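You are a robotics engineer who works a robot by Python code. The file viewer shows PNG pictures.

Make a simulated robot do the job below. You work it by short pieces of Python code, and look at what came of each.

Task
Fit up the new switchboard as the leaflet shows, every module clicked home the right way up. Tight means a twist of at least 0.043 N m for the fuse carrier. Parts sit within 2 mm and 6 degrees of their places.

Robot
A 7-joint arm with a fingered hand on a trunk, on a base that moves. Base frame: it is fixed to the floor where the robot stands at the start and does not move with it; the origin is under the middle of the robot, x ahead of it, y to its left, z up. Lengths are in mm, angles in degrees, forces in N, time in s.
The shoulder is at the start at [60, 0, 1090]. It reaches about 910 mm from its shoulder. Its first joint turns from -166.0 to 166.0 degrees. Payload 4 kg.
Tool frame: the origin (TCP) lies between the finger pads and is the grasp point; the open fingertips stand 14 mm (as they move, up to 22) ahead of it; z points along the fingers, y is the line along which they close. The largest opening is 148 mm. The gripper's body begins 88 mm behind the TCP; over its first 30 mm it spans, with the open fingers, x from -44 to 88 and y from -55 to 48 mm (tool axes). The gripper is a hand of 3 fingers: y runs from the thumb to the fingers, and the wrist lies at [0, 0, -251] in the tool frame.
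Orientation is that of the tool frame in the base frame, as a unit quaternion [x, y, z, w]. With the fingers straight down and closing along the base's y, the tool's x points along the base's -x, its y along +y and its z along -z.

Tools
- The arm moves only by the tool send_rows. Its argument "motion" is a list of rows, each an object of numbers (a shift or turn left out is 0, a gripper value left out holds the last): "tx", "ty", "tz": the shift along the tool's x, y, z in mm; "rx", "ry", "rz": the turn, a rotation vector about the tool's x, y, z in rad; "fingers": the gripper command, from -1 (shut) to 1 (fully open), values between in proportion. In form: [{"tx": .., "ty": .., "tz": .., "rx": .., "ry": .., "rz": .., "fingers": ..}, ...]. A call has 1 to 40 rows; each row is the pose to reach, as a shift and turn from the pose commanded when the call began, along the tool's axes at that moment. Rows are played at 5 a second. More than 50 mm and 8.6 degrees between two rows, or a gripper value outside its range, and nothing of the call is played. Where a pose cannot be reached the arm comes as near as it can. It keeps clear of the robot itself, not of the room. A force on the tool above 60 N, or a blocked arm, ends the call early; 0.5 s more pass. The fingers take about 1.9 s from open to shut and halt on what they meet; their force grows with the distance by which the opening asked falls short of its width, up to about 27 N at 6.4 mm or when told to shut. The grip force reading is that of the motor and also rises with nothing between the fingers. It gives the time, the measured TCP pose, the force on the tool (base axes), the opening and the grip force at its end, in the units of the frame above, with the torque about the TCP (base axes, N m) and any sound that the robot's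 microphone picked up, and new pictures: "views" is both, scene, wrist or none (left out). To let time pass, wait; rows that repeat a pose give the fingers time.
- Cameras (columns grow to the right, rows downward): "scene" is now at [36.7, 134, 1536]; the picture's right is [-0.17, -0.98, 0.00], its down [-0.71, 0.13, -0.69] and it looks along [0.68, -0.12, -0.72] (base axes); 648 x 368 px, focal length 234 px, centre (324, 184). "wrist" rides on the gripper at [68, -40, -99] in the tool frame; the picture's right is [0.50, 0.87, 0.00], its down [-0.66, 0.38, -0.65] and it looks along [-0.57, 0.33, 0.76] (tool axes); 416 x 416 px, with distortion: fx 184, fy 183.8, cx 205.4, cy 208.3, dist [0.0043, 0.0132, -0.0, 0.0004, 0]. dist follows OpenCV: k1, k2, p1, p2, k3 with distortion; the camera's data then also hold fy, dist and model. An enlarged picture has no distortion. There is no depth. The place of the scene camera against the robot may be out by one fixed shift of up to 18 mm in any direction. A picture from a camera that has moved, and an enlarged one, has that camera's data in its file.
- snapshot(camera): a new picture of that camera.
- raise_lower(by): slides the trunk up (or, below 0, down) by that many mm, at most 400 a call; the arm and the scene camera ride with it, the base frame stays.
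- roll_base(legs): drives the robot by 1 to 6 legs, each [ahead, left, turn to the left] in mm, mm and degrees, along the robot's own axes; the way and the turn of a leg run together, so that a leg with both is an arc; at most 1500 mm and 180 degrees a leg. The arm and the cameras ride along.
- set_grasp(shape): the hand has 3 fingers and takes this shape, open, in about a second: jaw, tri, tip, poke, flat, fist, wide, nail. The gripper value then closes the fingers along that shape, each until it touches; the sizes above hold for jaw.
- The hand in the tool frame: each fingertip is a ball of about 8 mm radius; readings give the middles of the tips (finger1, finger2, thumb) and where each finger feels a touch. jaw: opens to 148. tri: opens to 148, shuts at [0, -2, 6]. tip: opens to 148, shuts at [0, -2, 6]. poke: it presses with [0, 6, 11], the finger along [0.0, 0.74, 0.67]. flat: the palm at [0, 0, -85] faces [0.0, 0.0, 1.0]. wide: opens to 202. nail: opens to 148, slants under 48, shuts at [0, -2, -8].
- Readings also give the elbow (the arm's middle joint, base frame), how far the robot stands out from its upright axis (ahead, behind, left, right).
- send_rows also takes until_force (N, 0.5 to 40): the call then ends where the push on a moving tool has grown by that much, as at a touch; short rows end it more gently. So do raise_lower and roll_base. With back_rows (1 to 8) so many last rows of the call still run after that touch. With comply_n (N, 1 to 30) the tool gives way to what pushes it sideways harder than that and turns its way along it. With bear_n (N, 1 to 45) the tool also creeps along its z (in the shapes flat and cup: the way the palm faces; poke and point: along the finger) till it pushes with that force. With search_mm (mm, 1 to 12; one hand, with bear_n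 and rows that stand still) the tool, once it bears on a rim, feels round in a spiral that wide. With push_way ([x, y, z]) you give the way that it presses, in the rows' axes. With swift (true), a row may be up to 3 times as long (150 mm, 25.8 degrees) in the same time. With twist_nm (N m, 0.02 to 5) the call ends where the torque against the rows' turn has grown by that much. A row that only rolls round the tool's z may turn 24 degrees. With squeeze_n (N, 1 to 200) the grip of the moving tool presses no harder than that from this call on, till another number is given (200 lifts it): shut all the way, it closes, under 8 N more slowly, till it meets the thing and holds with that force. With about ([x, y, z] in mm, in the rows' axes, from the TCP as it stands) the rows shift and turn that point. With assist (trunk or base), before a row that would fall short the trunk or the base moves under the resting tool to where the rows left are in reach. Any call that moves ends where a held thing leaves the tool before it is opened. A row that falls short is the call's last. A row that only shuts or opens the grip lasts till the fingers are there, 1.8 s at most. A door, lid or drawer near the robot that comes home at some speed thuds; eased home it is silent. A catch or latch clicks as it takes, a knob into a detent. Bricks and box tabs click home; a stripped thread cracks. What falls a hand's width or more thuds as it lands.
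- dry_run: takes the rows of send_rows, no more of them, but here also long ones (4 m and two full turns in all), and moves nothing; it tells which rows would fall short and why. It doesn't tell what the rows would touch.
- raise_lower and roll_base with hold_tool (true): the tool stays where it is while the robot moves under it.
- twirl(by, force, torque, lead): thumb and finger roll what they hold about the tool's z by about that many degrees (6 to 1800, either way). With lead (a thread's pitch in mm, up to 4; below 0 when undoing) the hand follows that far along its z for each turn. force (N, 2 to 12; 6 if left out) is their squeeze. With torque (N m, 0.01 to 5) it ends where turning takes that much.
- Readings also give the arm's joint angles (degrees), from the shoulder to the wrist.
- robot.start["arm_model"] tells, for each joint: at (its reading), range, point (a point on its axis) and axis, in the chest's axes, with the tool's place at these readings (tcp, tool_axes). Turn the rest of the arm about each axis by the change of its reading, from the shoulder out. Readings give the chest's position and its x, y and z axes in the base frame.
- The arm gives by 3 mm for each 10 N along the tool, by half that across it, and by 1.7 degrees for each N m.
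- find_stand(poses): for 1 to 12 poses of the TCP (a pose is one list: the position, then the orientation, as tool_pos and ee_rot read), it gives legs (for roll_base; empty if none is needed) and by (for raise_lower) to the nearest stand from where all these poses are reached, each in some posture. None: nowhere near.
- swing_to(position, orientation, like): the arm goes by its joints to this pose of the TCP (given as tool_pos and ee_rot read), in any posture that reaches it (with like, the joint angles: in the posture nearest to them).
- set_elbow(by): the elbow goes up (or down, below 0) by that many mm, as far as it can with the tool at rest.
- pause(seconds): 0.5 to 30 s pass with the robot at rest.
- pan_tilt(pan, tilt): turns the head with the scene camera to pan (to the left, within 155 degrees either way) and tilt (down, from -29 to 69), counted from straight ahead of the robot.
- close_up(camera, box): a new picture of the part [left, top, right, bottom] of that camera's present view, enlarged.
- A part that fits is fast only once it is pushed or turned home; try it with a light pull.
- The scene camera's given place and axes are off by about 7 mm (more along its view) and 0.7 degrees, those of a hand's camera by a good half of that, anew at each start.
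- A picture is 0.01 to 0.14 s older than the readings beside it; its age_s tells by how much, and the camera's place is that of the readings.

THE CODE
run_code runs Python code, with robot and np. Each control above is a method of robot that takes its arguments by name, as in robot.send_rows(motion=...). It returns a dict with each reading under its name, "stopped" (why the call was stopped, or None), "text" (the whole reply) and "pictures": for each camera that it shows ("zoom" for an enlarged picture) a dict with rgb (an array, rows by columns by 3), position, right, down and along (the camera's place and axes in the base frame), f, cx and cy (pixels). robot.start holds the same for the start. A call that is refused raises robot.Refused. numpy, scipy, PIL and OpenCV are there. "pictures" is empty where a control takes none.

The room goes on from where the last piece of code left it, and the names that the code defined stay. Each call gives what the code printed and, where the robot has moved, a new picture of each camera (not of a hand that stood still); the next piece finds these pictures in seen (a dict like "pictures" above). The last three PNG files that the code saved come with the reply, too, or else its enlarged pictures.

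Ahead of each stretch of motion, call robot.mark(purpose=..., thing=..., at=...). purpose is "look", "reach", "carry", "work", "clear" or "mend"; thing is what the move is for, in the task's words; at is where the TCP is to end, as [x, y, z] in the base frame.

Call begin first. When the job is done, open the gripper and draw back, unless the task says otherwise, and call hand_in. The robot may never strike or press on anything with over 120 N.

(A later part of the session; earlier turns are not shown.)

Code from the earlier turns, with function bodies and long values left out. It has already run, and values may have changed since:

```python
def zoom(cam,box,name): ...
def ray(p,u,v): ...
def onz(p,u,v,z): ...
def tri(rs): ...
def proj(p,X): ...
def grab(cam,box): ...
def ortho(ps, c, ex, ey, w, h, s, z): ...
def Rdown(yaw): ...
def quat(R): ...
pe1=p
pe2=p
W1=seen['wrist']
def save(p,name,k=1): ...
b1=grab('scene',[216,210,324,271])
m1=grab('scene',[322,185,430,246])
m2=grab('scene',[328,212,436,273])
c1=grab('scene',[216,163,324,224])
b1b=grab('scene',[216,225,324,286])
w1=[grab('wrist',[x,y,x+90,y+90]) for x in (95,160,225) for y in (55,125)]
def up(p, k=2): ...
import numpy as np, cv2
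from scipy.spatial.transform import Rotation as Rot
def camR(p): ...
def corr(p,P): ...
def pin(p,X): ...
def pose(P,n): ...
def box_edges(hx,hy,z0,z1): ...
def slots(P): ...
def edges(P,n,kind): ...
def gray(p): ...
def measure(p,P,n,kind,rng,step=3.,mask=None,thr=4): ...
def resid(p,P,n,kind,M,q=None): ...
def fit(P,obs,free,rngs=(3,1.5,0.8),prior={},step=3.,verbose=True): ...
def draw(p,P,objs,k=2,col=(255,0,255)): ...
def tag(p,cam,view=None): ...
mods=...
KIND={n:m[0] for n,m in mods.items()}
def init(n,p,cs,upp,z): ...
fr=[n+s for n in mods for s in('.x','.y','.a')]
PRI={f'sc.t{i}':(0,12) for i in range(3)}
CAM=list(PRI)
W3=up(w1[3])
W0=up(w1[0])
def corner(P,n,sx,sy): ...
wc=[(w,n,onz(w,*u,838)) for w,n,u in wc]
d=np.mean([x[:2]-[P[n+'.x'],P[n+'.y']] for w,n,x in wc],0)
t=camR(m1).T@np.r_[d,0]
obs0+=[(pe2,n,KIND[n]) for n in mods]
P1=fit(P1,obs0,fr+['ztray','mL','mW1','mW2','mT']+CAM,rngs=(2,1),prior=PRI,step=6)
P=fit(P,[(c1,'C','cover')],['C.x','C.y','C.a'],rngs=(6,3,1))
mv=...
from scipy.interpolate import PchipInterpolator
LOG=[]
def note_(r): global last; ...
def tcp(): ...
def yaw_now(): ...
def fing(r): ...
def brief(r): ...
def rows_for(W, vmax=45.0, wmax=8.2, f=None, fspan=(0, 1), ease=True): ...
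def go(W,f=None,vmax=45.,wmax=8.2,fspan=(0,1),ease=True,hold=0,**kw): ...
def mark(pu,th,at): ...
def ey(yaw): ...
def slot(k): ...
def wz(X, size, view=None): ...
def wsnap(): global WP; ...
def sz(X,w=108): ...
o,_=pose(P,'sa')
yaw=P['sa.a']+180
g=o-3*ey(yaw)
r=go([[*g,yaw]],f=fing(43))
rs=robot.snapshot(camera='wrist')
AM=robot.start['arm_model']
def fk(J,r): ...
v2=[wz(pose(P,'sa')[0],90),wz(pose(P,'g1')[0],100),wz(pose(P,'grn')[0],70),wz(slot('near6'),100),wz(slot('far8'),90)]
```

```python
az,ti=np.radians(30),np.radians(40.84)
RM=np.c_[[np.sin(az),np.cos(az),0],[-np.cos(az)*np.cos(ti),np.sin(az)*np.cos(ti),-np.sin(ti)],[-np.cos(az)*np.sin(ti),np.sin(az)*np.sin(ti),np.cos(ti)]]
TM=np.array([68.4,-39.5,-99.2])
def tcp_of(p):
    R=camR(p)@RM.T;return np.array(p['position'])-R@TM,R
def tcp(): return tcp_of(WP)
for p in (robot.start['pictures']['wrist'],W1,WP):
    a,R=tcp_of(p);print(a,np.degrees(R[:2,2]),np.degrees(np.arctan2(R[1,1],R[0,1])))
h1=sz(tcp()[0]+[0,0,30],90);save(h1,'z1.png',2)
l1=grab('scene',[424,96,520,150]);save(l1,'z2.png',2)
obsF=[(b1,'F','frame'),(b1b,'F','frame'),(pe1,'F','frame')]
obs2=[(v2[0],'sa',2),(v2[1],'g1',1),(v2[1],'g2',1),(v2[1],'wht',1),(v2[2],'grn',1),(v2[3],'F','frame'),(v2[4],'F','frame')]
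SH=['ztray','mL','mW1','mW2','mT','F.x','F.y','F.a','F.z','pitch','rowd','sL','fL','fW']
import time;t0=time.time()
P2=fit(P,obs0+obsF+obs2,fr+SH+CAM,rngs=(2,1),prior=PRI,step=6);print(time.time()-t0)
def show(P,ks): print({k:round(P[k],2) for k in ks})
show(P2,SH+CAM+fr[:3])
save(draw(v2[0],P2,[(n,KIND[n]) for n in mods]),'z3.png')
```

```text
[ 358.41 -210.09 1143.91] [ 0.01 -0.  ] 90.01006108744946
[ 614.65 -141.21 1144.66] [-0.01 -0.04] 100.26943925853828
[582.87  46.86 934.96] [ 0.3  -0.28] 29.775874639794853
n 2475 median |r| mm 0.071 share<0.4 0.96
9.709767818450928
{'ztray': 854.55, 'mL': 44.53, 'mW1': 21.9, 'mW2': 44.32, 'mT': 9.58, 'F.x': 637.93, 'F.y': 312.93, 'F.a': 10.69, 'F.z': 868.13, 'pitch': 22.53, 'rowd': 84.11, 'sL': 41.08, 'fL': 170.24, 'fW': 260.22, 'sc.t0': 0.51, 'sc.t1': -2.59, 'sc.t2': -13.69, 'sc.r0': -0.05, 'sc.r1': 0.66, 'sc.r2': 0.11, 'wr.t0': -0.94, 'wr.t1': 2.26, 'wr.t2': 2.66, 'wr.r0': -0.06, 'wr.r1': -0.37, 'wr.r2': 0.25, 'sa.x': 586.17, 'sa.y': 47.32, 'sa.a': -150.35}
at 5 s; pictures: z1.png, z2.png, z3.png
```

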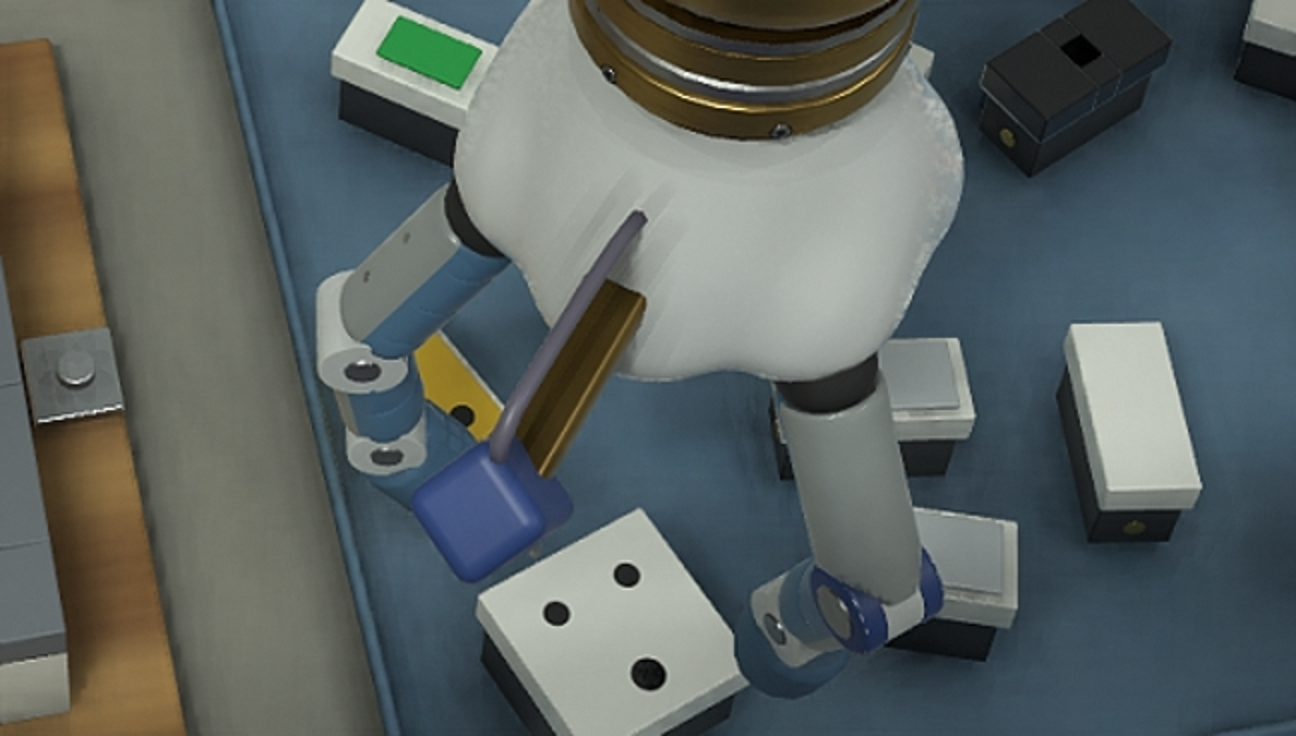

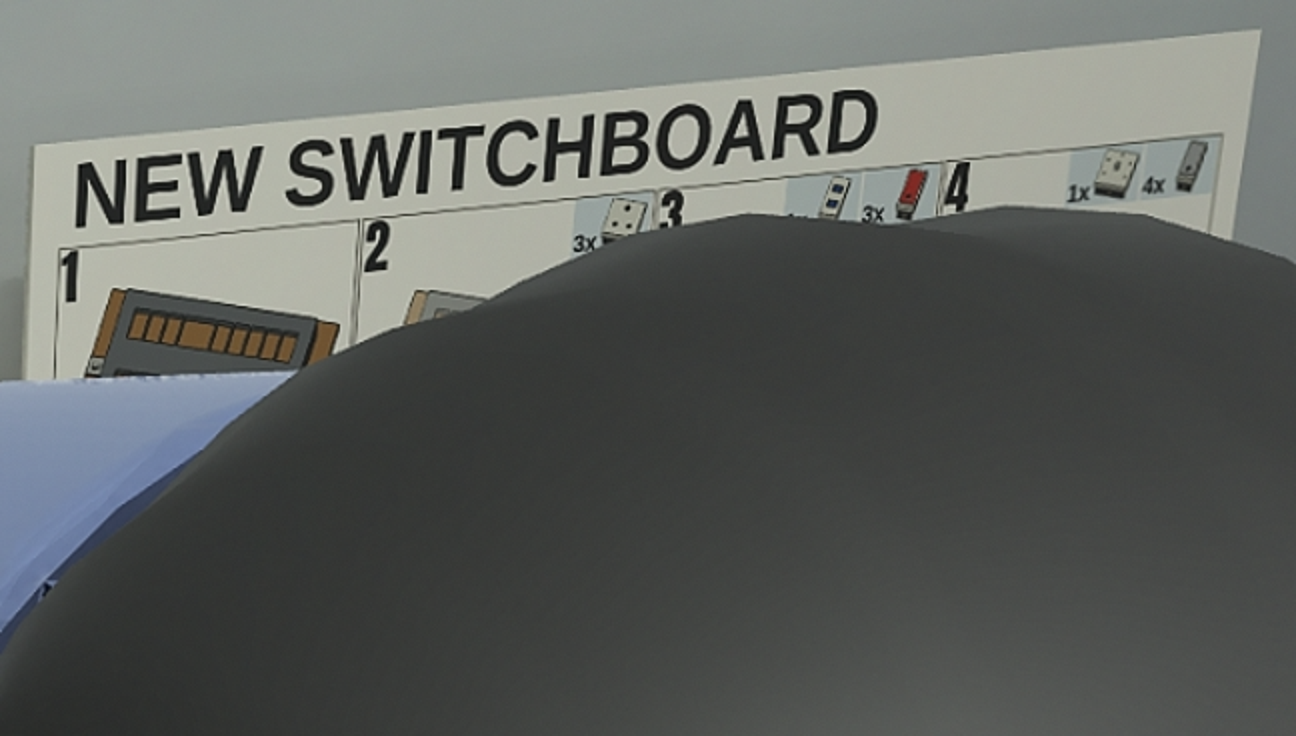

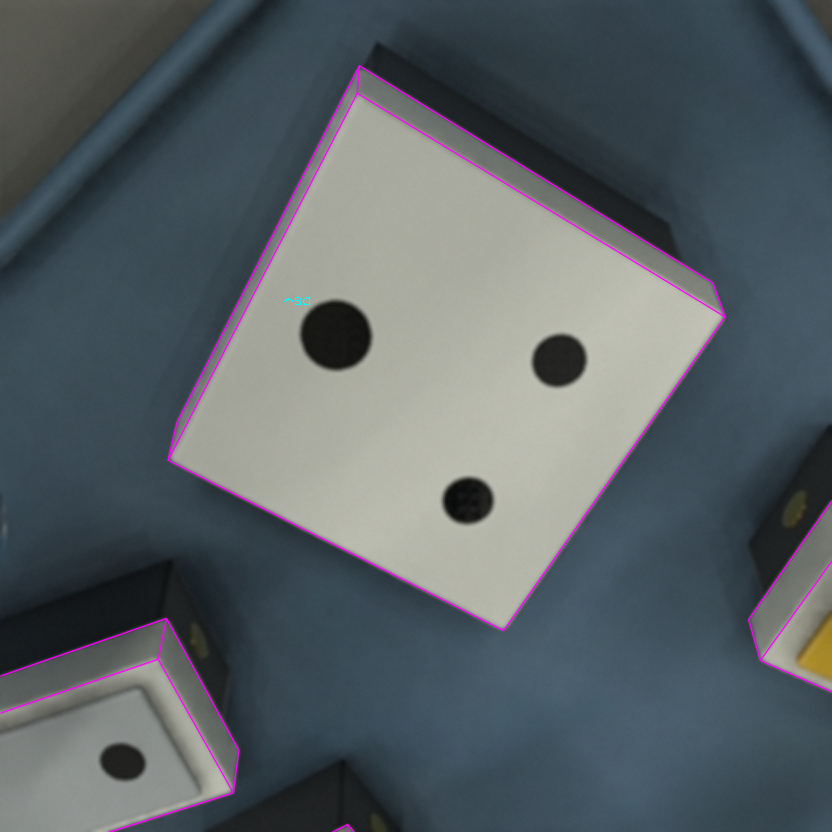

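```python
P=P2
f1=tag(grab('wrist',[30,110,180,260]),'wr');f2=tag(grab('wrist',[240,110,390,260]),'wr')
def toolpts(p,X):
    a,R=tcp_of(p);return a+np.atleast_2d(X)@R.T
def drawtips(p,tips,k=2,im=None):
    q=corr(p,P)
    if im is None: im=cv2.resize(p['rgb'],None,fx=k,fy=k,interpolation=cv2.INTER_CUBIC)
    a,R=tcp_of(p) if p['cam']=='wr' else tcp()
    for t in tips:
        X=a+R@np.array(t);v=X-q['position'];d=np.linalg.norm(v);v/=d
        e1=np.cross(v,[0,0,1]);e1/=np.linalg.norm(e1);e2=np.cross(v,e1);th=np.linspace(0,6.283,40)
        u,_=pin(q,X+8*(np.cos(th)[:,None]*e1+np.sin(th)[:,None]*e2))
        cv2.polylines(im,[((u+.5)*k).astype(np.int32)],True,(255,255,0),1,cv2.LINE_AA)
    return im
def tips_r(r,rt=None): return [[r*.866,r*.5,6],[-r*.866,r*.5,6],[0,-(rt or r),6]]
save(drawtips(f1,tips_r(43)),'z1.png');save(drawtips(f2,tips_r(43)),'z2.png');save(drawtips(h1,tips_r(43)),'z3.png')
a,R=tcp()
for u in [(65,188),(133,166)]:
    o,d=ray(WP,*u);o=R.T@(o-a);d=R.T@d;print(o+d*(10-o[0])/d[0])
```

```text
[ 10.   -64.32 -43.83]
[ 10.   -49.08 -12.71]
at 5 s; pictures: z1.png, z2.png, z3.png
```

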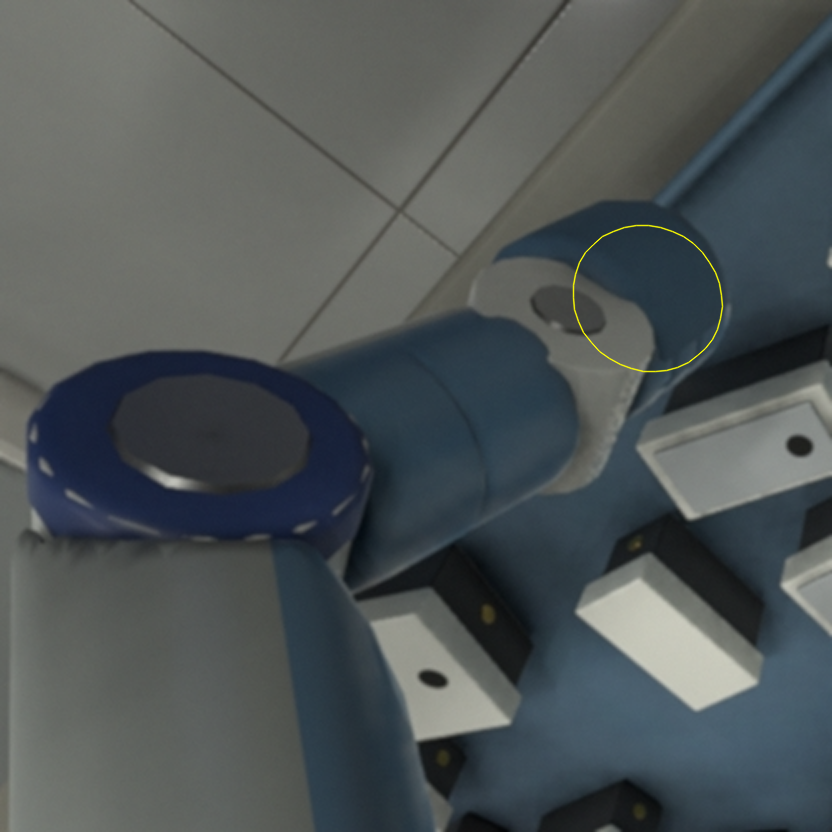

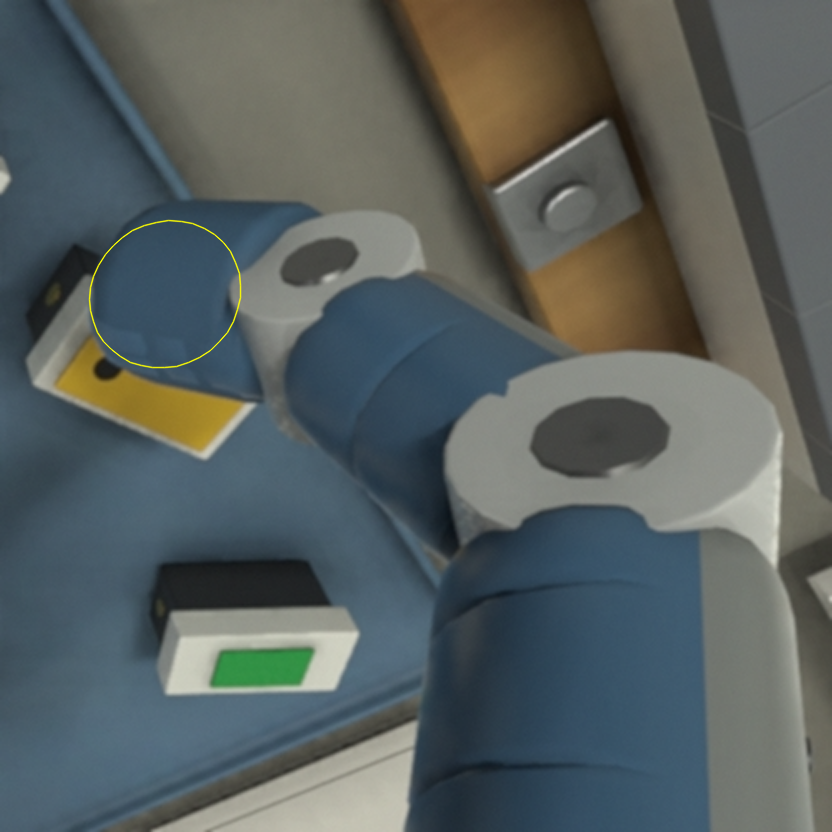

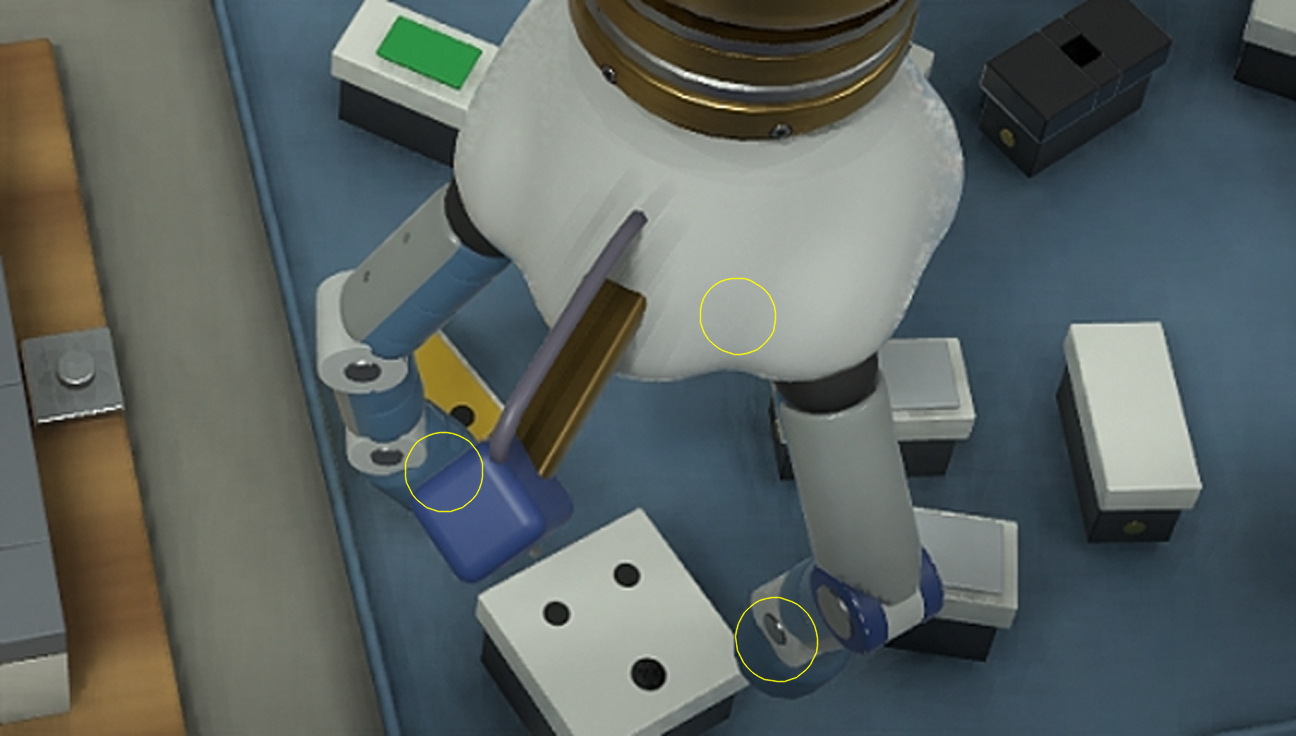

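```python
mv2=r'''
def wsnap():
    global WP
    WP=tag(robot.snapshot(camera='wrist')['pictures']['wrist'],'wr');return WP
def brief(r):
    p,R=tcp()
    print('t',r['t'],'tcp',p,'yaw %.2f'%yaw_now(),'tilt',np.degrees(R[:2,2]).round(2),'F',r['contact_force'],'M',r['moment'],'w',r['grip_width'],'ff',r['finger_force'],'stop',r['stopped'])
    print('   tips',r['fingertips'],'J',r['joint angles'])
    for l in r['text'].split('\n'):
        if l.split(':')[0] not in('t','tool_pos','ee_rot','contact_force','moment','grip_width','finger_force','shape','fingertips','joint angles','elbow','trunk travel left (down, up)','robot x, y, heading','stands out','chest position','chest axes','head pan, tilt',"joints allow a turn about the tool's z of"): print('  ',l)
def send(rows,**kw):
    r=note_(robot.send_rows(motion=rows,**kw));wsnap();print(len(rows),'rows',end=' ');brief(r);return r
def go(W,f=None,vmax=45.,wmax=8.2,fspan=(0,1),ease=True,hold=0,**kw):
    rows=rows_for(W,vmax,wmax,f,fspan,ease);rows+=[rows[-1]]*hold
    return send(rows,**kw)
'''
exec(mv2)
o,_=pose(P,'sa');yaw=P['sa.a']+180
g=o-3*ey(yaw);g[2]=P['ztray']+1.5
r=go([[g[0],g[1],890,yaw],[*g,yaw]],vmax=25)
pre=wz(o,200);save(drawtips(pre,tips_r(43),im=draw(pre,P,[('sa',2)])),'z1.png')
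if r['stopped'] is None and abs(r['contact_force'][2])<3:
    r=send([{'fingers':-1}],squeeze_n=14)
    post=wz(o,200);save(drawtips(post,r['fingertips'],im=draw(post,P,[('sa',2)])),'z2.png')
```

```text
5 rows t 6.1 tcp [583.4   46.87 856.11] yaw 29.77 tilt [-0.37  0.36] F [0.6, 0.2, 0.3] M [0.0, -0.03, 0.03] w 68.8 ff 0.0 stop None
   tips [[37.3, 21.0, 5.8], [-37.0, 21.3, 6.2], [0.2, -43.5, 6.3]] J [14.3, 20.6, 10.9, 138.0, -9.3, 22.4, -15.1]
1 rows t 7.7 tcp [583.51  46.83 856.29] yaw 29.75 tilt [-0.3   0.36] F [0.8, -0.1, 1.1] M [-0.02, 0.02, -0.04] w 43.7 ff 14.3 stop None
   tips [[27.7, 14.8, 6.6], [-26.8, 14.0, 6.1], [-0.1, -26.9, 5.0]] J [14.3, 20.5, 10.8, 138.0, -9.3, 22.3, -15.0]
   mean force: [0.16, 0.19, 0.09]
   touch: [[22.5, 15.9, 6.5], [-21.3, 14.7, 5.8], [0.5, -21.5, 5.6]]
at 8 s; pictures: scene, wrist, z1.png, z2.png
```

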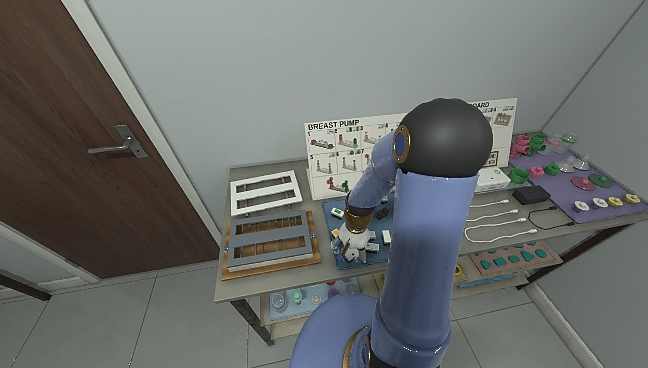

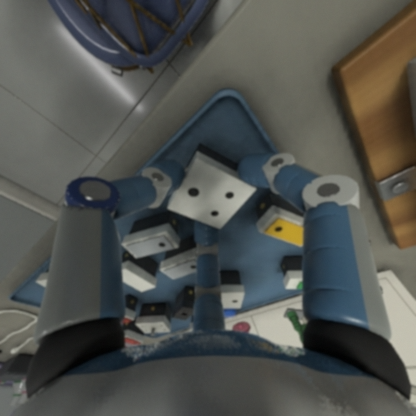

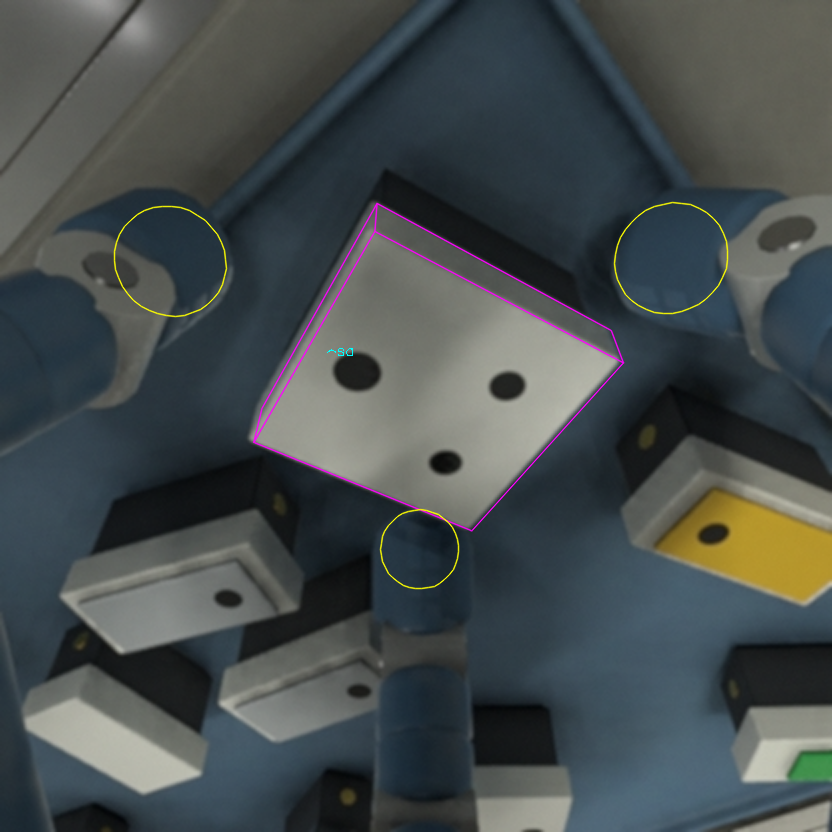

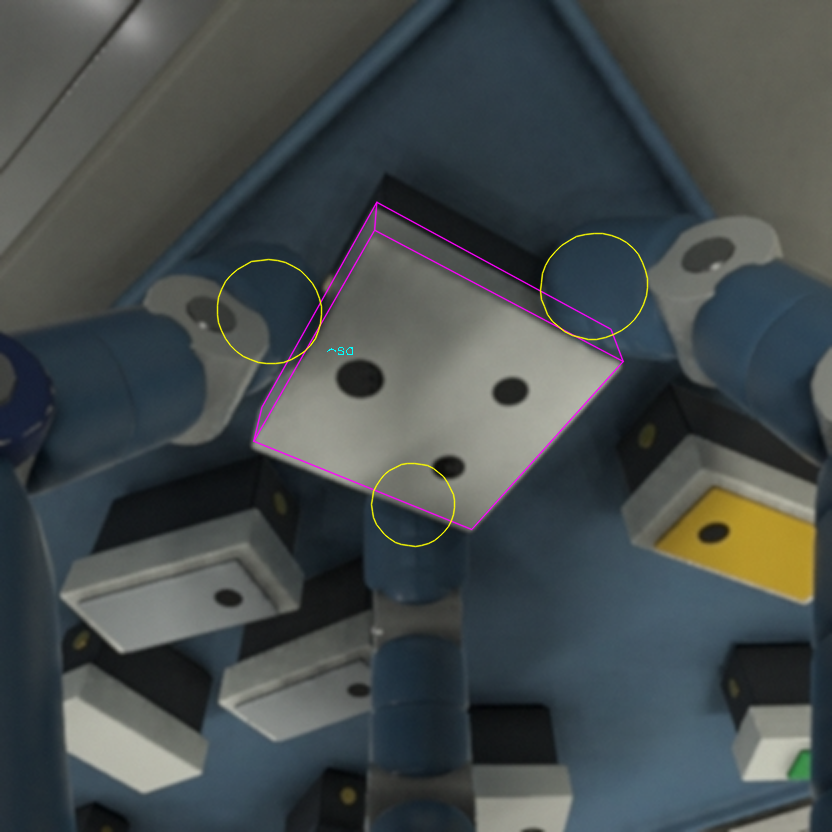

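```python
_edges=edges
def edges(P,n,kind):
    if kind in('b1','b2'):
        hx=P['bL']/2;hy=(P['bW1'] if kind=='b1' else P['bW2'])/2;E=[];z=-P['mH']
        for s in(-1,1):
            E.append(((s*hx,-hy,z),(s*hx,hy,z),(s,0,0),(0,0,-1)));E.append(((-hx,s*hy,z),(hx,s*hy,z),(0,s,0),(0,0,-1)))
            for s2 in(-1,1): E.append(((s*hx,s2*hy,z),(s*hx,s2*hy,z+12),(s,0,0),(0,s2,0)))
        return E
    return _edges(P,n,kind)
P.update(bL=40.,bW1=19.,bW2=41.,mH=34.)
ob=[(p,n,'b%d'%KIND[n]) for p in(m1,m2) for n in('sa','sb','sc','yel','grn','wht','g2','blk','usb','r1','g3')]+[(v2[0],'sa','b2'),(v2[1],'wht','b1'),(v2[1],'g1','b1'),(v2[1],'g2','b1')]
P=fit(P,ob,['bL','bW1','bW2','mH'],rngs=(3,2,1));show(P,['bL','bW1','bW2','mH'])
obs3=[(pre,'sa',2),(pre,'g2',1),(pre,'yel',1),(post,'g2',1),(post,'yel',1)]
P=fit(P,obs0+obsF+obs2+obs3,fr+SH+CAM,rngs=(1.5,1),prior=PRI,step=6);show(P,SH+CAM+fr[:3])
def inhand(p,kind,guess,name='H',rngs=(3,1.5,.8),tilt=True):
    # guess: (x,y,z,angle) of the module's top in the tool frame; angle = its up direction minus tool yaw
    a,R=tcp_of(p);o=a+R@np.array(guess[:3]);yaw=np.degrees(np.arctan2(R[1,1],R[0,1]))
    Q=dict(P);Q.update({name+'.x':o[0],name+'.y':o[1],name+'.z':o[2],name+'.a':yaw+guess[3],name+'.rx':0.,name+'.ry':0.})
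    Q=fit(Q,[(p,name,kind)],[name+s for s in('.x','.y','.z','.a')],rngs=rngs[:1],verbose=False,step=2)
    Q=fit(Q,[(p,name,kind),(p,name,'b%d'%kind)],[name+s for s in(('.x','.y','.z','.a','.rx','.ry') if tilt else ('.x','.y','.z','.a'))],rngs=rngs[1:],step=2,prior={name+'.rx':(0,2),name+'.ry':(0,2)})
    o,Rm=pose(Q,name);print('in hand: top',R.T@(o-a),'bottom',R.T@(o-Rm[:,2]*P['mH']-a),'angle %.2f'%(Q[name+'.a']-yaw),'tilt',np.degrees(Rm[:2,2]))
    return Q,R.T@(o-a),R.T@Rm
Q,ht,hR=inhand(post,2,(0,1,1.5,180))
Q0,_,_=inhand(pre,2,(0,3,1.5,180))
save(draw(post,Q,[('H',2),('H','b2')]),'z1.png');save(draw(m2,P,[(n,'b%d'%KIND[n]) for n in mods]),'z2.png')
```

```text
n 609 median |r| mm 0.096 share<0.4 0.88
{'bL': 39.78, 'bW1': 19.14, 'bW2': 41.57, 'mH': 29.02}
n 2597 median |r| mm 0.078 share<0.4 0.95
{'ztray': 856.5, 'mL': 44.53, 'mW1': 21.92, 'mW2': 44.37, 'mT': 9.59, 'F.x': 638.03, 'F.y': 312.83, 'F.a': 10.7, 'F.z': 870.23, 'pitch': 22.53, 'rowd': 84.11, 'sL': 41.09, 'fL': 170.25, 'fW': 260.23, 'sc.t0': 0.66, 'sc.t1': -4.11, 'sc.t2': -15.18, 'sc.r0': -0.05, 'sc.r1': 0.66, 'sc.r2': 0.1, 'wr.t0': -0.57, 'wr.t1': 3.93, 'wr.t2': 1.19, 'wr.r0': -0.02, 'wr.r1': -0.44, 'wr.r2': 0.2, 'sa.x': 586.35, 'sa.y': 47.19, 'sa.a': -150.37}
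n 115 median |r| mm 0.066 share<0.4 0.83
in hand: top [-1.23  2.64 -1.58] bottom [-1.44  2.47 27.44] angle 180.05 tilt [0.4  0.16]
n 137 median |r| mm 0.077 share<0.4 0.96
in hand: top [-1.01  1.88 -0.63] bottom [-1.33  2.59 28.38] angle 180.11 tilt [-1.15 -0.5 ]
at 8 s; pictures: z1.png, z2.png
```

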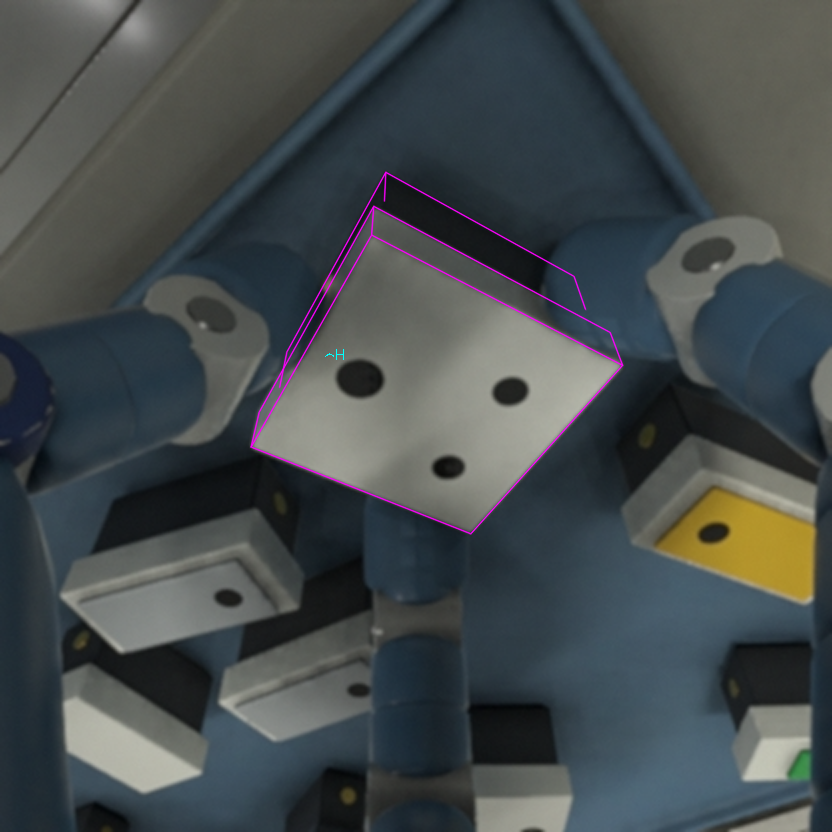

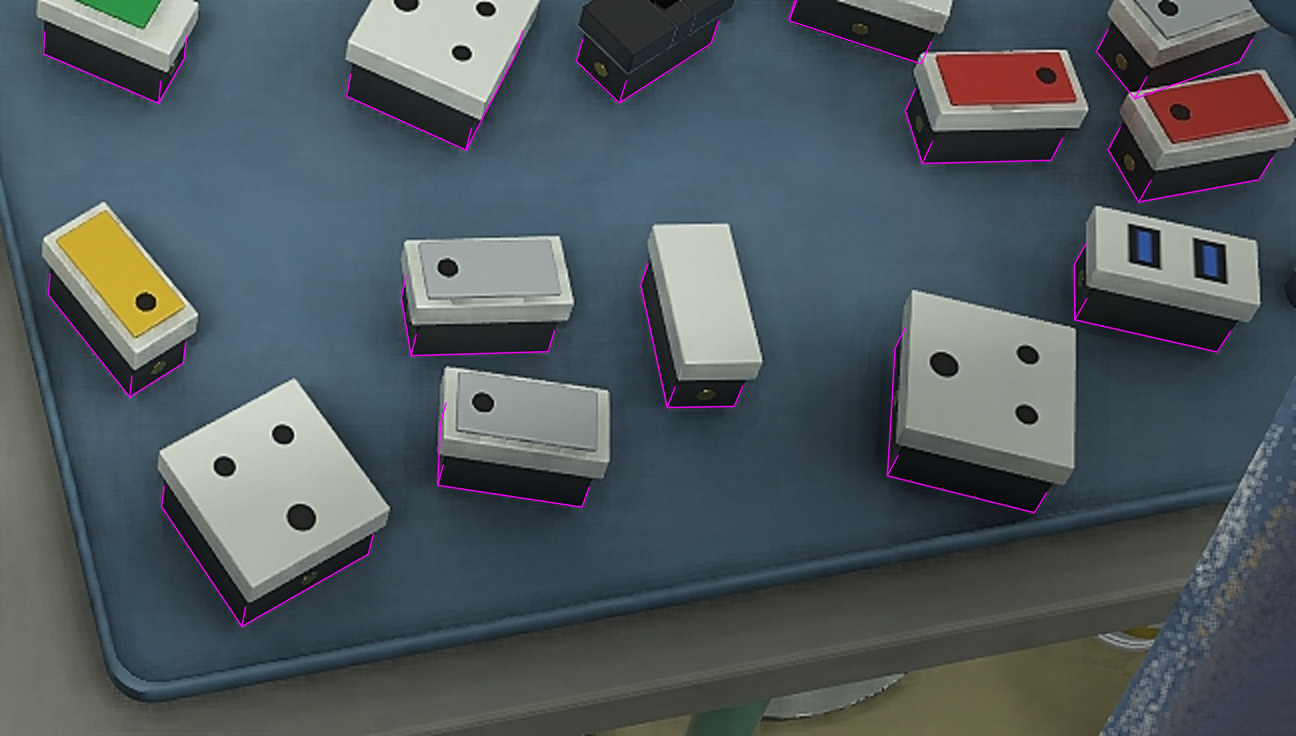

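```python
p0,_=tcp();s=slot('near1');yaw=P['F.a']+180
t=s-1.0*ey(yaw);t[2]=911
mark('carry','socket module',[t[0],t[1],876])
r=go([[p0[0],p0[1],890,yaw_now()],[p0[0],p0[1]+60,930,yaw_now()+35],[t[0],t[1]-25,928,yaw-12],[*t,yaw]])
print(t,yaw)
hv=wz(tcp()[0]-[0,0,20],220)
save(draw(hv,P,[('F','frame')]),'z1.png')
sv=sz(s+[0,0,20],90);save(draw(sv,P,[('F','frame')]),'z2.png')
```

```text
22 rows t 12.8 tcp [587.32 371.12 906.75] yaw 190.46 tilt [-0.01 -0.16] F [-0.8, -0.3, 0.1] M [-0.03, 0.03, -0.01] w 43.7 ff 13.8 stop None
   tips [[27.2, 16.0, 5.8], [-26.2, 15.8, 6.4], [0.2, -25.0, 5.0]] J [-5.1, 41.6, 47.0, 101.2, -36.9, 53.9, -112.4]
   touch: [[21.2, 16.0, 5.8], [-21.9, 15.8, 5.8], [-0.1, -20.3, 4.7]]
[585.13 371.64 911.  ] 190.6966692617667
at 13 s; pictures: scene, wrist, z1.png, z2.png
```

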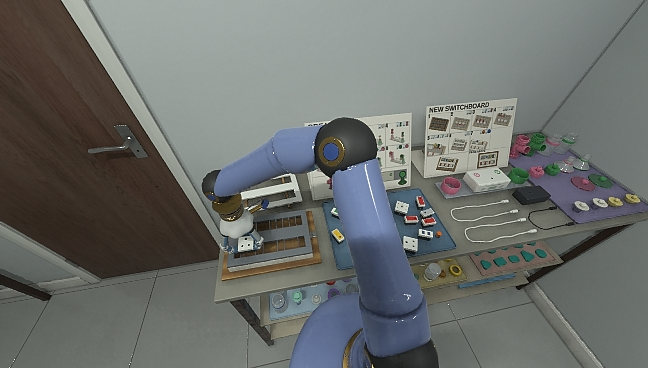

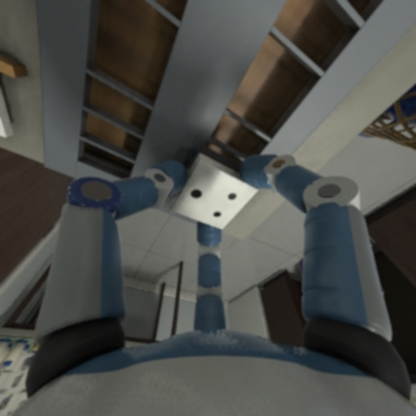

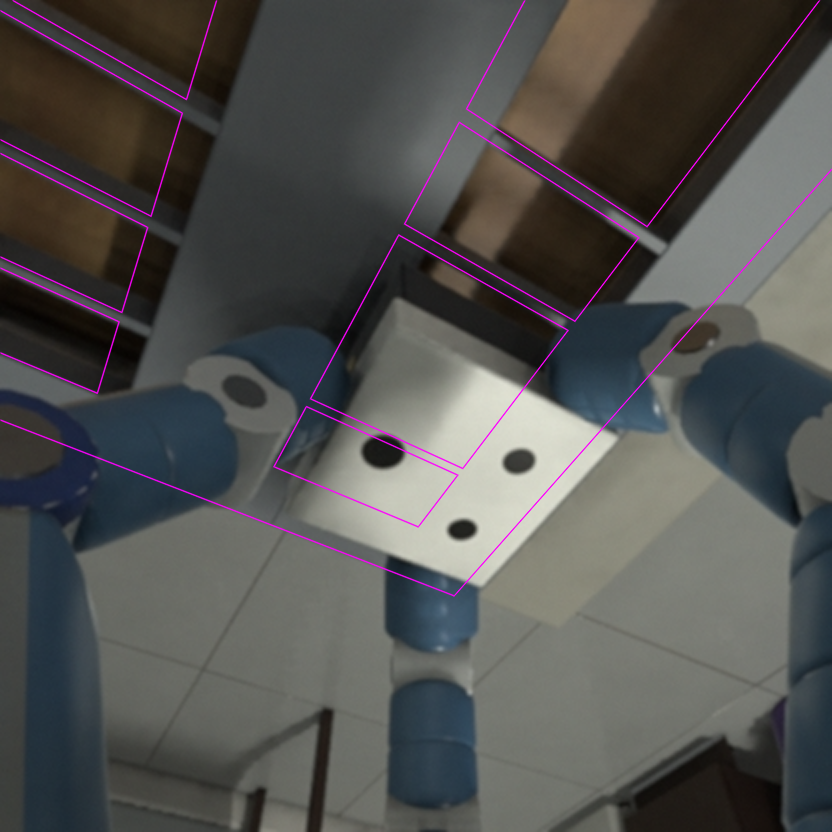

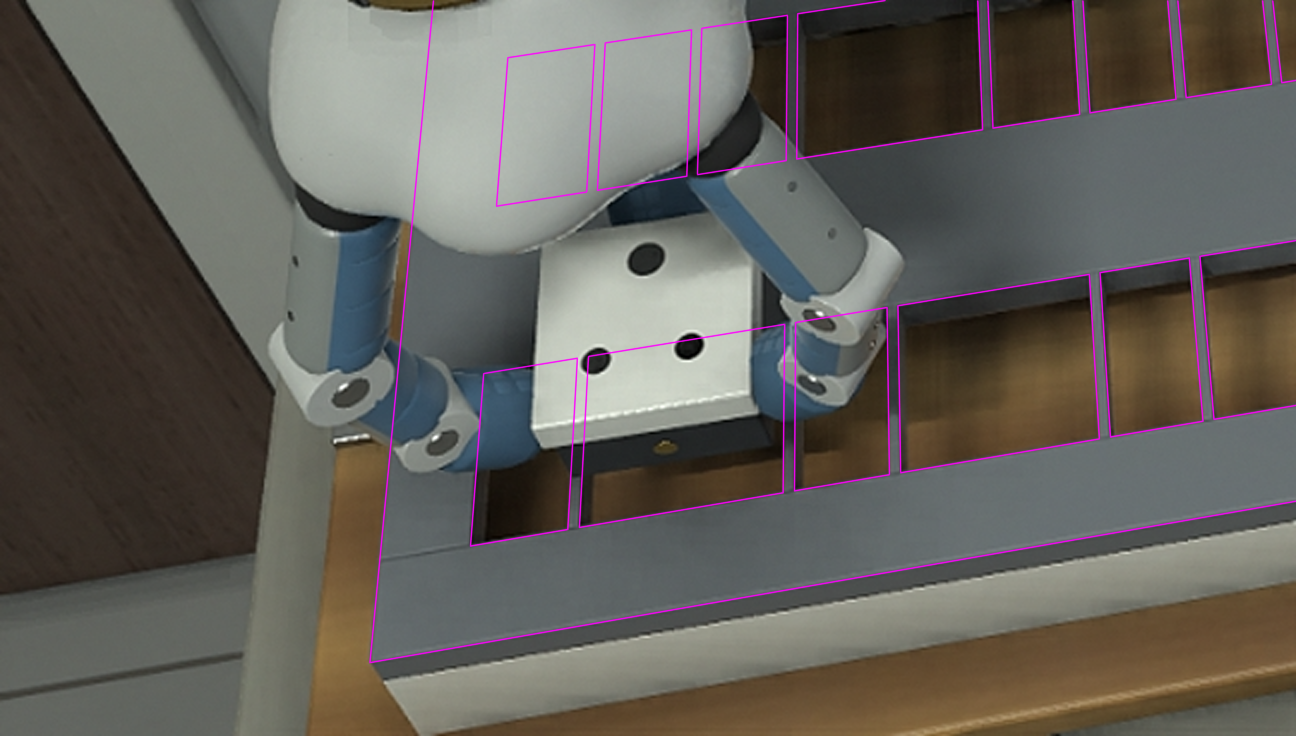

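```python
def hand_mask(p,half=None):
    # True where a base point is not hidden by the fingers or the held part (tool pose at the time of picture p)
    a,R=p['tcp'];tips=np.array(p.get('tips',last['fingertips']));segs=[]
    for t in tips:
        d=t[:2]/np.linalg.norm(t[:2]);r=np.linalg.norm(t[:2])
        ch=[t,np.r_[d*(r+8),-13],np.r_[d*(45+0.5*r),-44],np.r_[d*38,-90]]
        for u,v in zip(ch[:-1],ch[1:]):
            for s in np.linspace(0,1,6): segs.append((u+(v-u)*s,15.))
    for z in(-105,-135): segs.append((np.array([0,0,z]),56.))
    if p['cam']=='sc':
        segs.append((TM,22.))
        for z in(-170,-210,-250): segs.append((np.array([0,0,z]),45.))
    if half is not None:
        hx,y0,y1=half
        for x in np.linspace(-hx+5,hx-5,4):
            for y in np.linspace(y0+5,y1-5,5):
                for z in(3,13,23): segs.append((np.array([x,y,z]),10.))
    C=a+np.array([s[0] for s in segs])@R.T;rad=np.array([s[1] for s in segs])
    def m(X,q):
        v=X-q['position'];L=np.linalg.norm(v);v=v/L;w=C-q['position'];t=w@v
        return not((np.linalg.norm(w-t[:,None]*v,axis=1)<rad)&(t>5)&(t<L)).any()
    return m
sv['tcp']=tcp()
hv2=wz(slot('near3'),160);hv3=wz(slot('far3'),160)
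Q=dict(P);q=corr(up(hv),P)
d=np.mean([onz(q,*a,870)-onz(q,*b,870) for a,b in[((497,137),(467,110)),((668,243),(647,227)),((222,123),(187,100))]],0);print(d)
for p in(hv,hv2,hv3): p['view']='v4'
Q.update({'v4.t0':-d[0],'v4.t1':-d[1],'v4.t2':0.})
mk=hand_mask(hv,(22,-22,24))
obs4=[(p,'F','frame',mk) for p in(hv,hv2,hv3)]
Q=fit(Q,obs4,['v4.t0','v4.t1','v4.t2'],rngs=(1.5,1,.8));show(Q,['v4.t0','v4.t1','v4.t2'])
V4=['v4.t0','v4.t1','v4.t2'];PRI.update({k:(0,.15) for k in V4})
obs4.append((sv,'F','frame',hand_mask(sv,(22,-22,24))))
Q=fit(Q,obs0+obsF+obs2+obs3+obs4,fr+SH+CAM+V4+['rib'],rngs=(1,.8),prior=PRI,step=6);show(Q,SH+CAM+V4+['rib'])
save(draw(hv,Q,[('F','frame')]),'z1.png')
l1=grab('scene',[424,140,512,190]);save(l1,'z2.png',2)
l2=grab('scene',[424,105,516,157]);save(l2,'z3.png',2)
```

```text
[-6.36 -0.59  0.  ]
n 347 median |r| mm 0.062 share<0.4 0.98
{'v4.t0': 6.38, 'v4.t1': 0.45, 'v4.t2': 0.33}
n 2907 median |r| mm 0.101 share<0.4 0.9
{'ztray': 847.09, 'mL': 44.67, 'mW1': 22.03, 'mW2': 44.52, 'mT': 9.64, 'F.x': 635.35, 'F.y': 312.11, 'F.a': 10.68, 'F.z': 863.24, 'pitch': 22.48, 'rowd': 83.93, 'sL': 41.03, 'fL': 169.77, 'fW': 259.84, 'sc.t0': -0.61, 'sc.t1': 2.29, 'sc.t2': -11.16, 'sc.r0': -0.08, 'sc.r1': 0.79, 'sc.r2': 0.09, 'wr.t0': -2.76, 'wr.t1': -2.24, 'wr.t2': 6.01, 'wr.r0': 0.1, 'wr.r1': -0.24, 'wr.r2': 0.33, 'v4.t0': 1.36, 'v4.t1': 0.18, 'v4.t2': 0.73, 'rib': 2.31}
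at 13 s; pictures: z1.png, z2.png, z3.png
```

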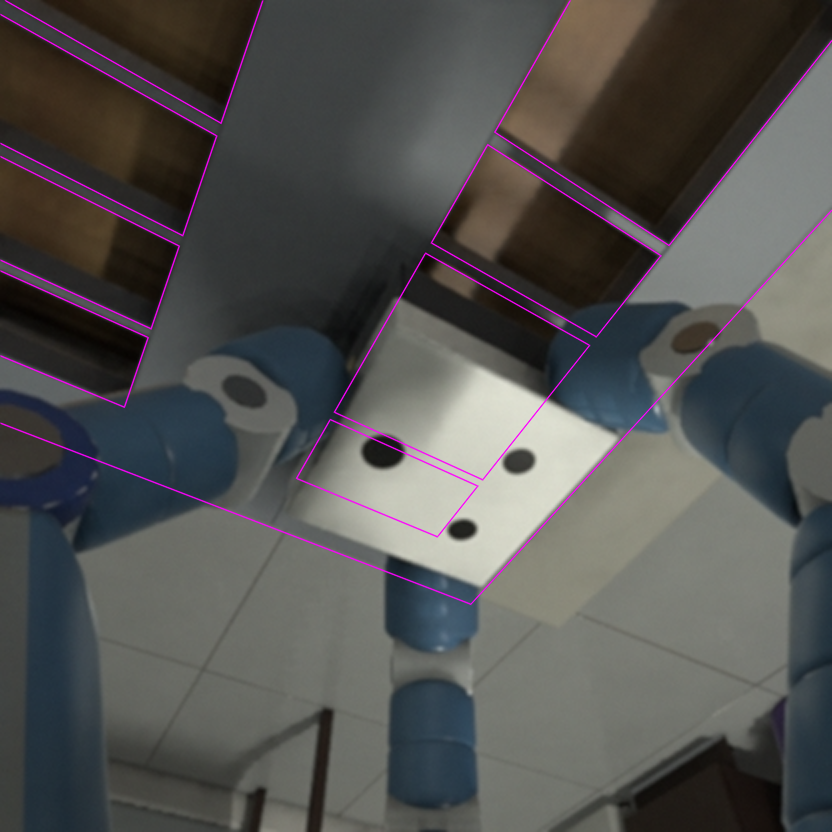

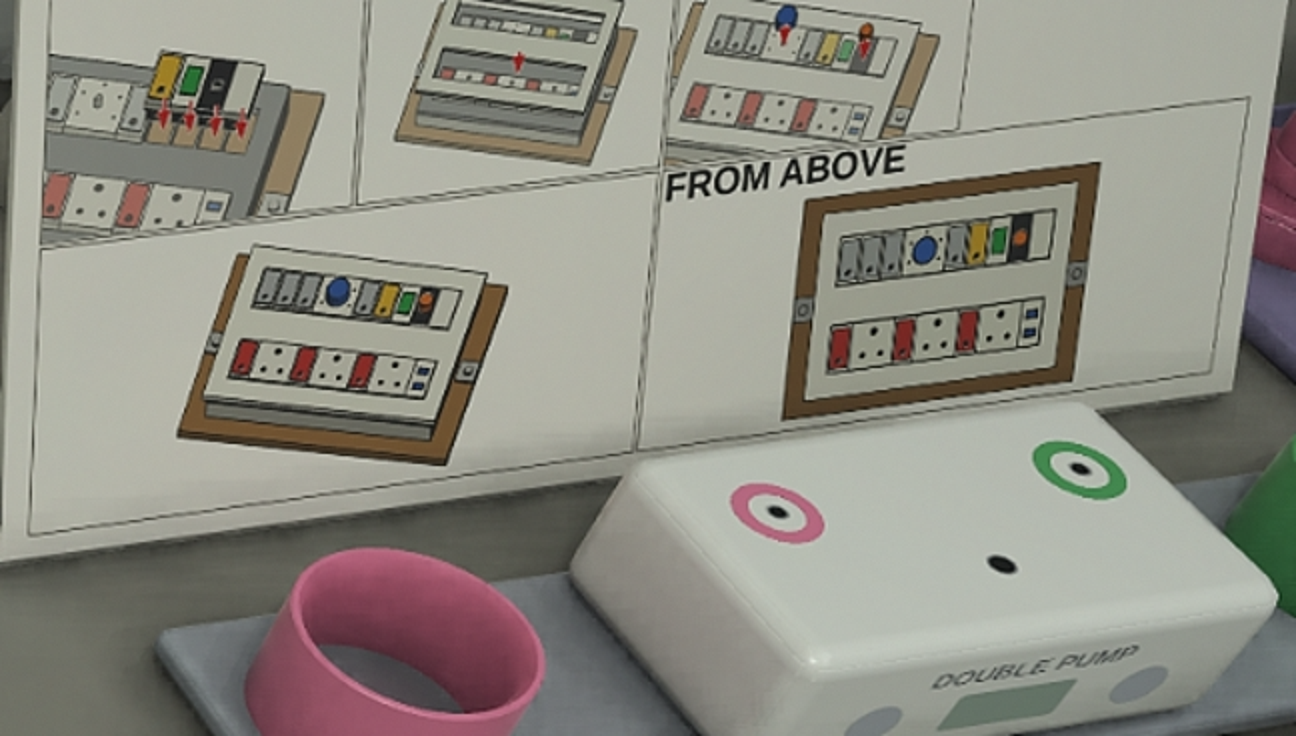

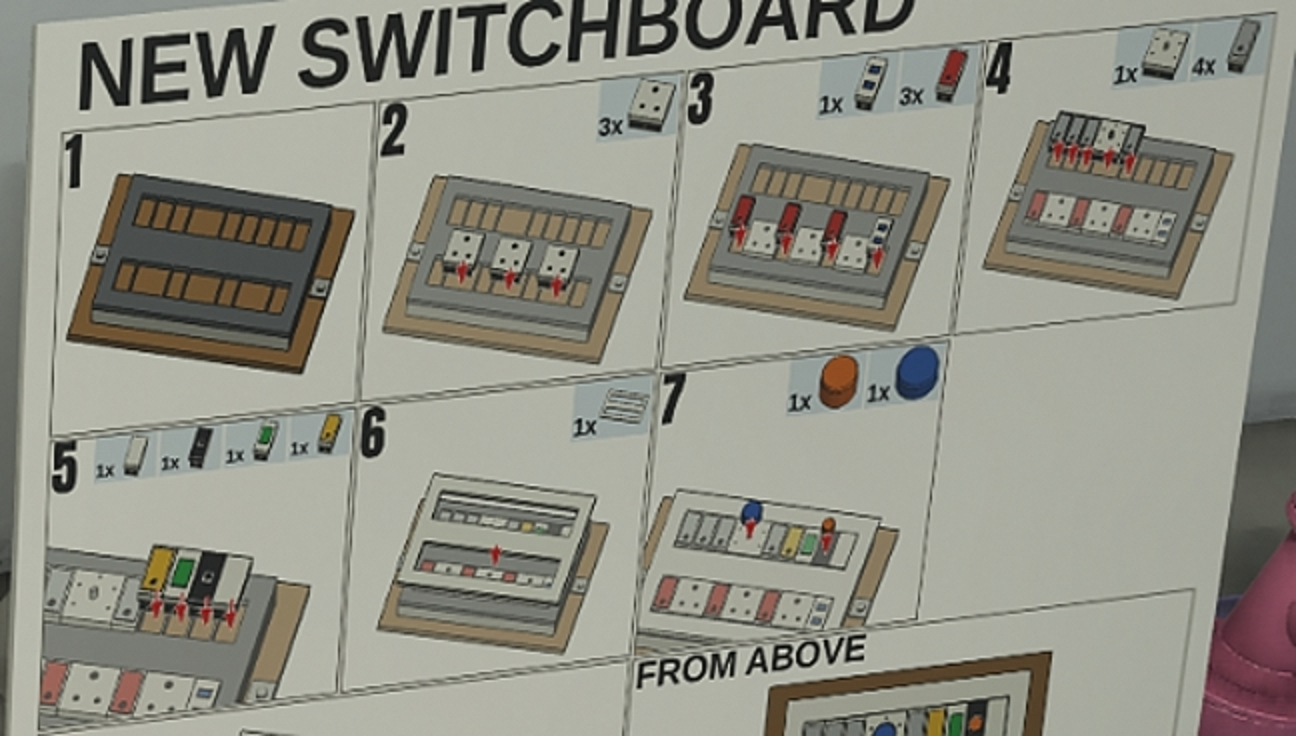

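```python
for p in w1: p['view']='v1'
for p in v2: p['view']='v2'
for p in (pre,post): p['view']='v3'
for p in (pe1,pe2): p['view']='s0'
sv['view']='s4'
VS=[f'{v}.t{i}' for v in('v1','v2','v3','v4','s0','s4') for i in range(3)]
Q=dict(P);Q['rib']=2.35
for k in VS: Q[k]=0.;PRI[k]=(0,.7)
Q.update({'v4.t0':6.38,'v4.t1':.45,'v4.t2':.33})
Q=fit(Q,obs0+obsF+obs2+obs3+obs4,fr+SH+CAM+VS+['rib'],rngs=(1,.8),prior=PRI,step=6);show(Q,SH+CAM+['rib']);show(Q,VS)
print('mount offset in tool',RM@[Q[f'wr.t{i}'] for i in range(3)])
for l in LOG: print(l['tool_pos'],l['chest position'],l['robot x, y, heading'])
print(sv['position'],sv['along'],sv['right'])
Pq=P;P=Q
Q,ht,hR=inhand(hv,2,(0,1,-1,180))
save(draw(hv,Q,[('F','frame'),('H',2),('H','b2')]),'z1.png');save(draw(sv,Q,[('F','frame'),('H',2),('H','b2')]),'z2.png')
```

```text
n 2899 median |r| mm 0.066 share<0.4 0.96
{'ztray': 854.6, 'mL': 44.56, 'mW1': 21.91, 'mW2': 44.35, 'mT': 9.65, 'F.x': 634.57, 'F.y': 312.57, 'F.a': 11.03, 'F.z': 868.23, 'pitch': 22.56, 'rowd': 84.21, 'sL': 41.15, 'fL': 170.44, 'fW': 260.49, 'sc.t0': 3.75, 'sc.t1': -0.91, 'sc.t2': -16.14, 'sc.r0': -0.03, 'sc.r1': 0.41, 'sc.r2': -0.13, 'wr.t0': -2.42, 'wr.t1': 1.47, 'wr.t2': 1.69, 'wr.r0': -0.08, 'wr.r1': -0.18, 'wr.r2': -0.01, 'rib': 2.29}
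{'v1.t0': -0.73, 'v1.t1': 0.69, 'v1.t2': -0.01, 'v2.t0': -0.33, 'v2.t1': -0.5, 'v2.t2': -0.03, 'v3.t0': 0.65, 'v3.t1': -0.27, 'v3.t2': -0.46, 'v4.t0': 0.76, 'v4.t1': 0.16, 'v4.t2': 0.46, 's0.t0': 0.28, 's0.t1': -1.7, 's0.t2': -0.04, 's4.t0': -0.03, 's4.t1': 0.01, 's4.t2': -0.1}
mount offset in tool [-3.13 -0.98  0.32]
[612.8, -141.5, 1144.6] [222.8, 2.6, 1089.9] [224.1, 2.0, 10.3]
[581.7, 44.1, 934.3] [222.3, 2.3, 1090.0] [223.8, 2.0, 10.3]
[584.5, 44.9, 855.0] [222.4, 2.3, 1090.0] [223.8, 2.0, 10.3]
[584.6, 44.9, 855.1] [222.5, 2.3, 1090.0] [223.8, 2.0, 10.3]
[588.3, 369.8, 907.9] [222.5, 2.5, 1090.3] [223.8, 2.0, 10.3]
[ 235.   140.7 1536.3] [ 0.69  0.   -0.72] [ 0. -1.  0.]
n 101 median |r| mm 0.046 share<0.4 0.82
in hand: top [-0.77  2.23 -0.05] bottom [-0.93  1.25 28.96] angle 180.25 tilt [-1.84 -0.5 ]
at 13 s; pictures: z1.png, z2.png
```

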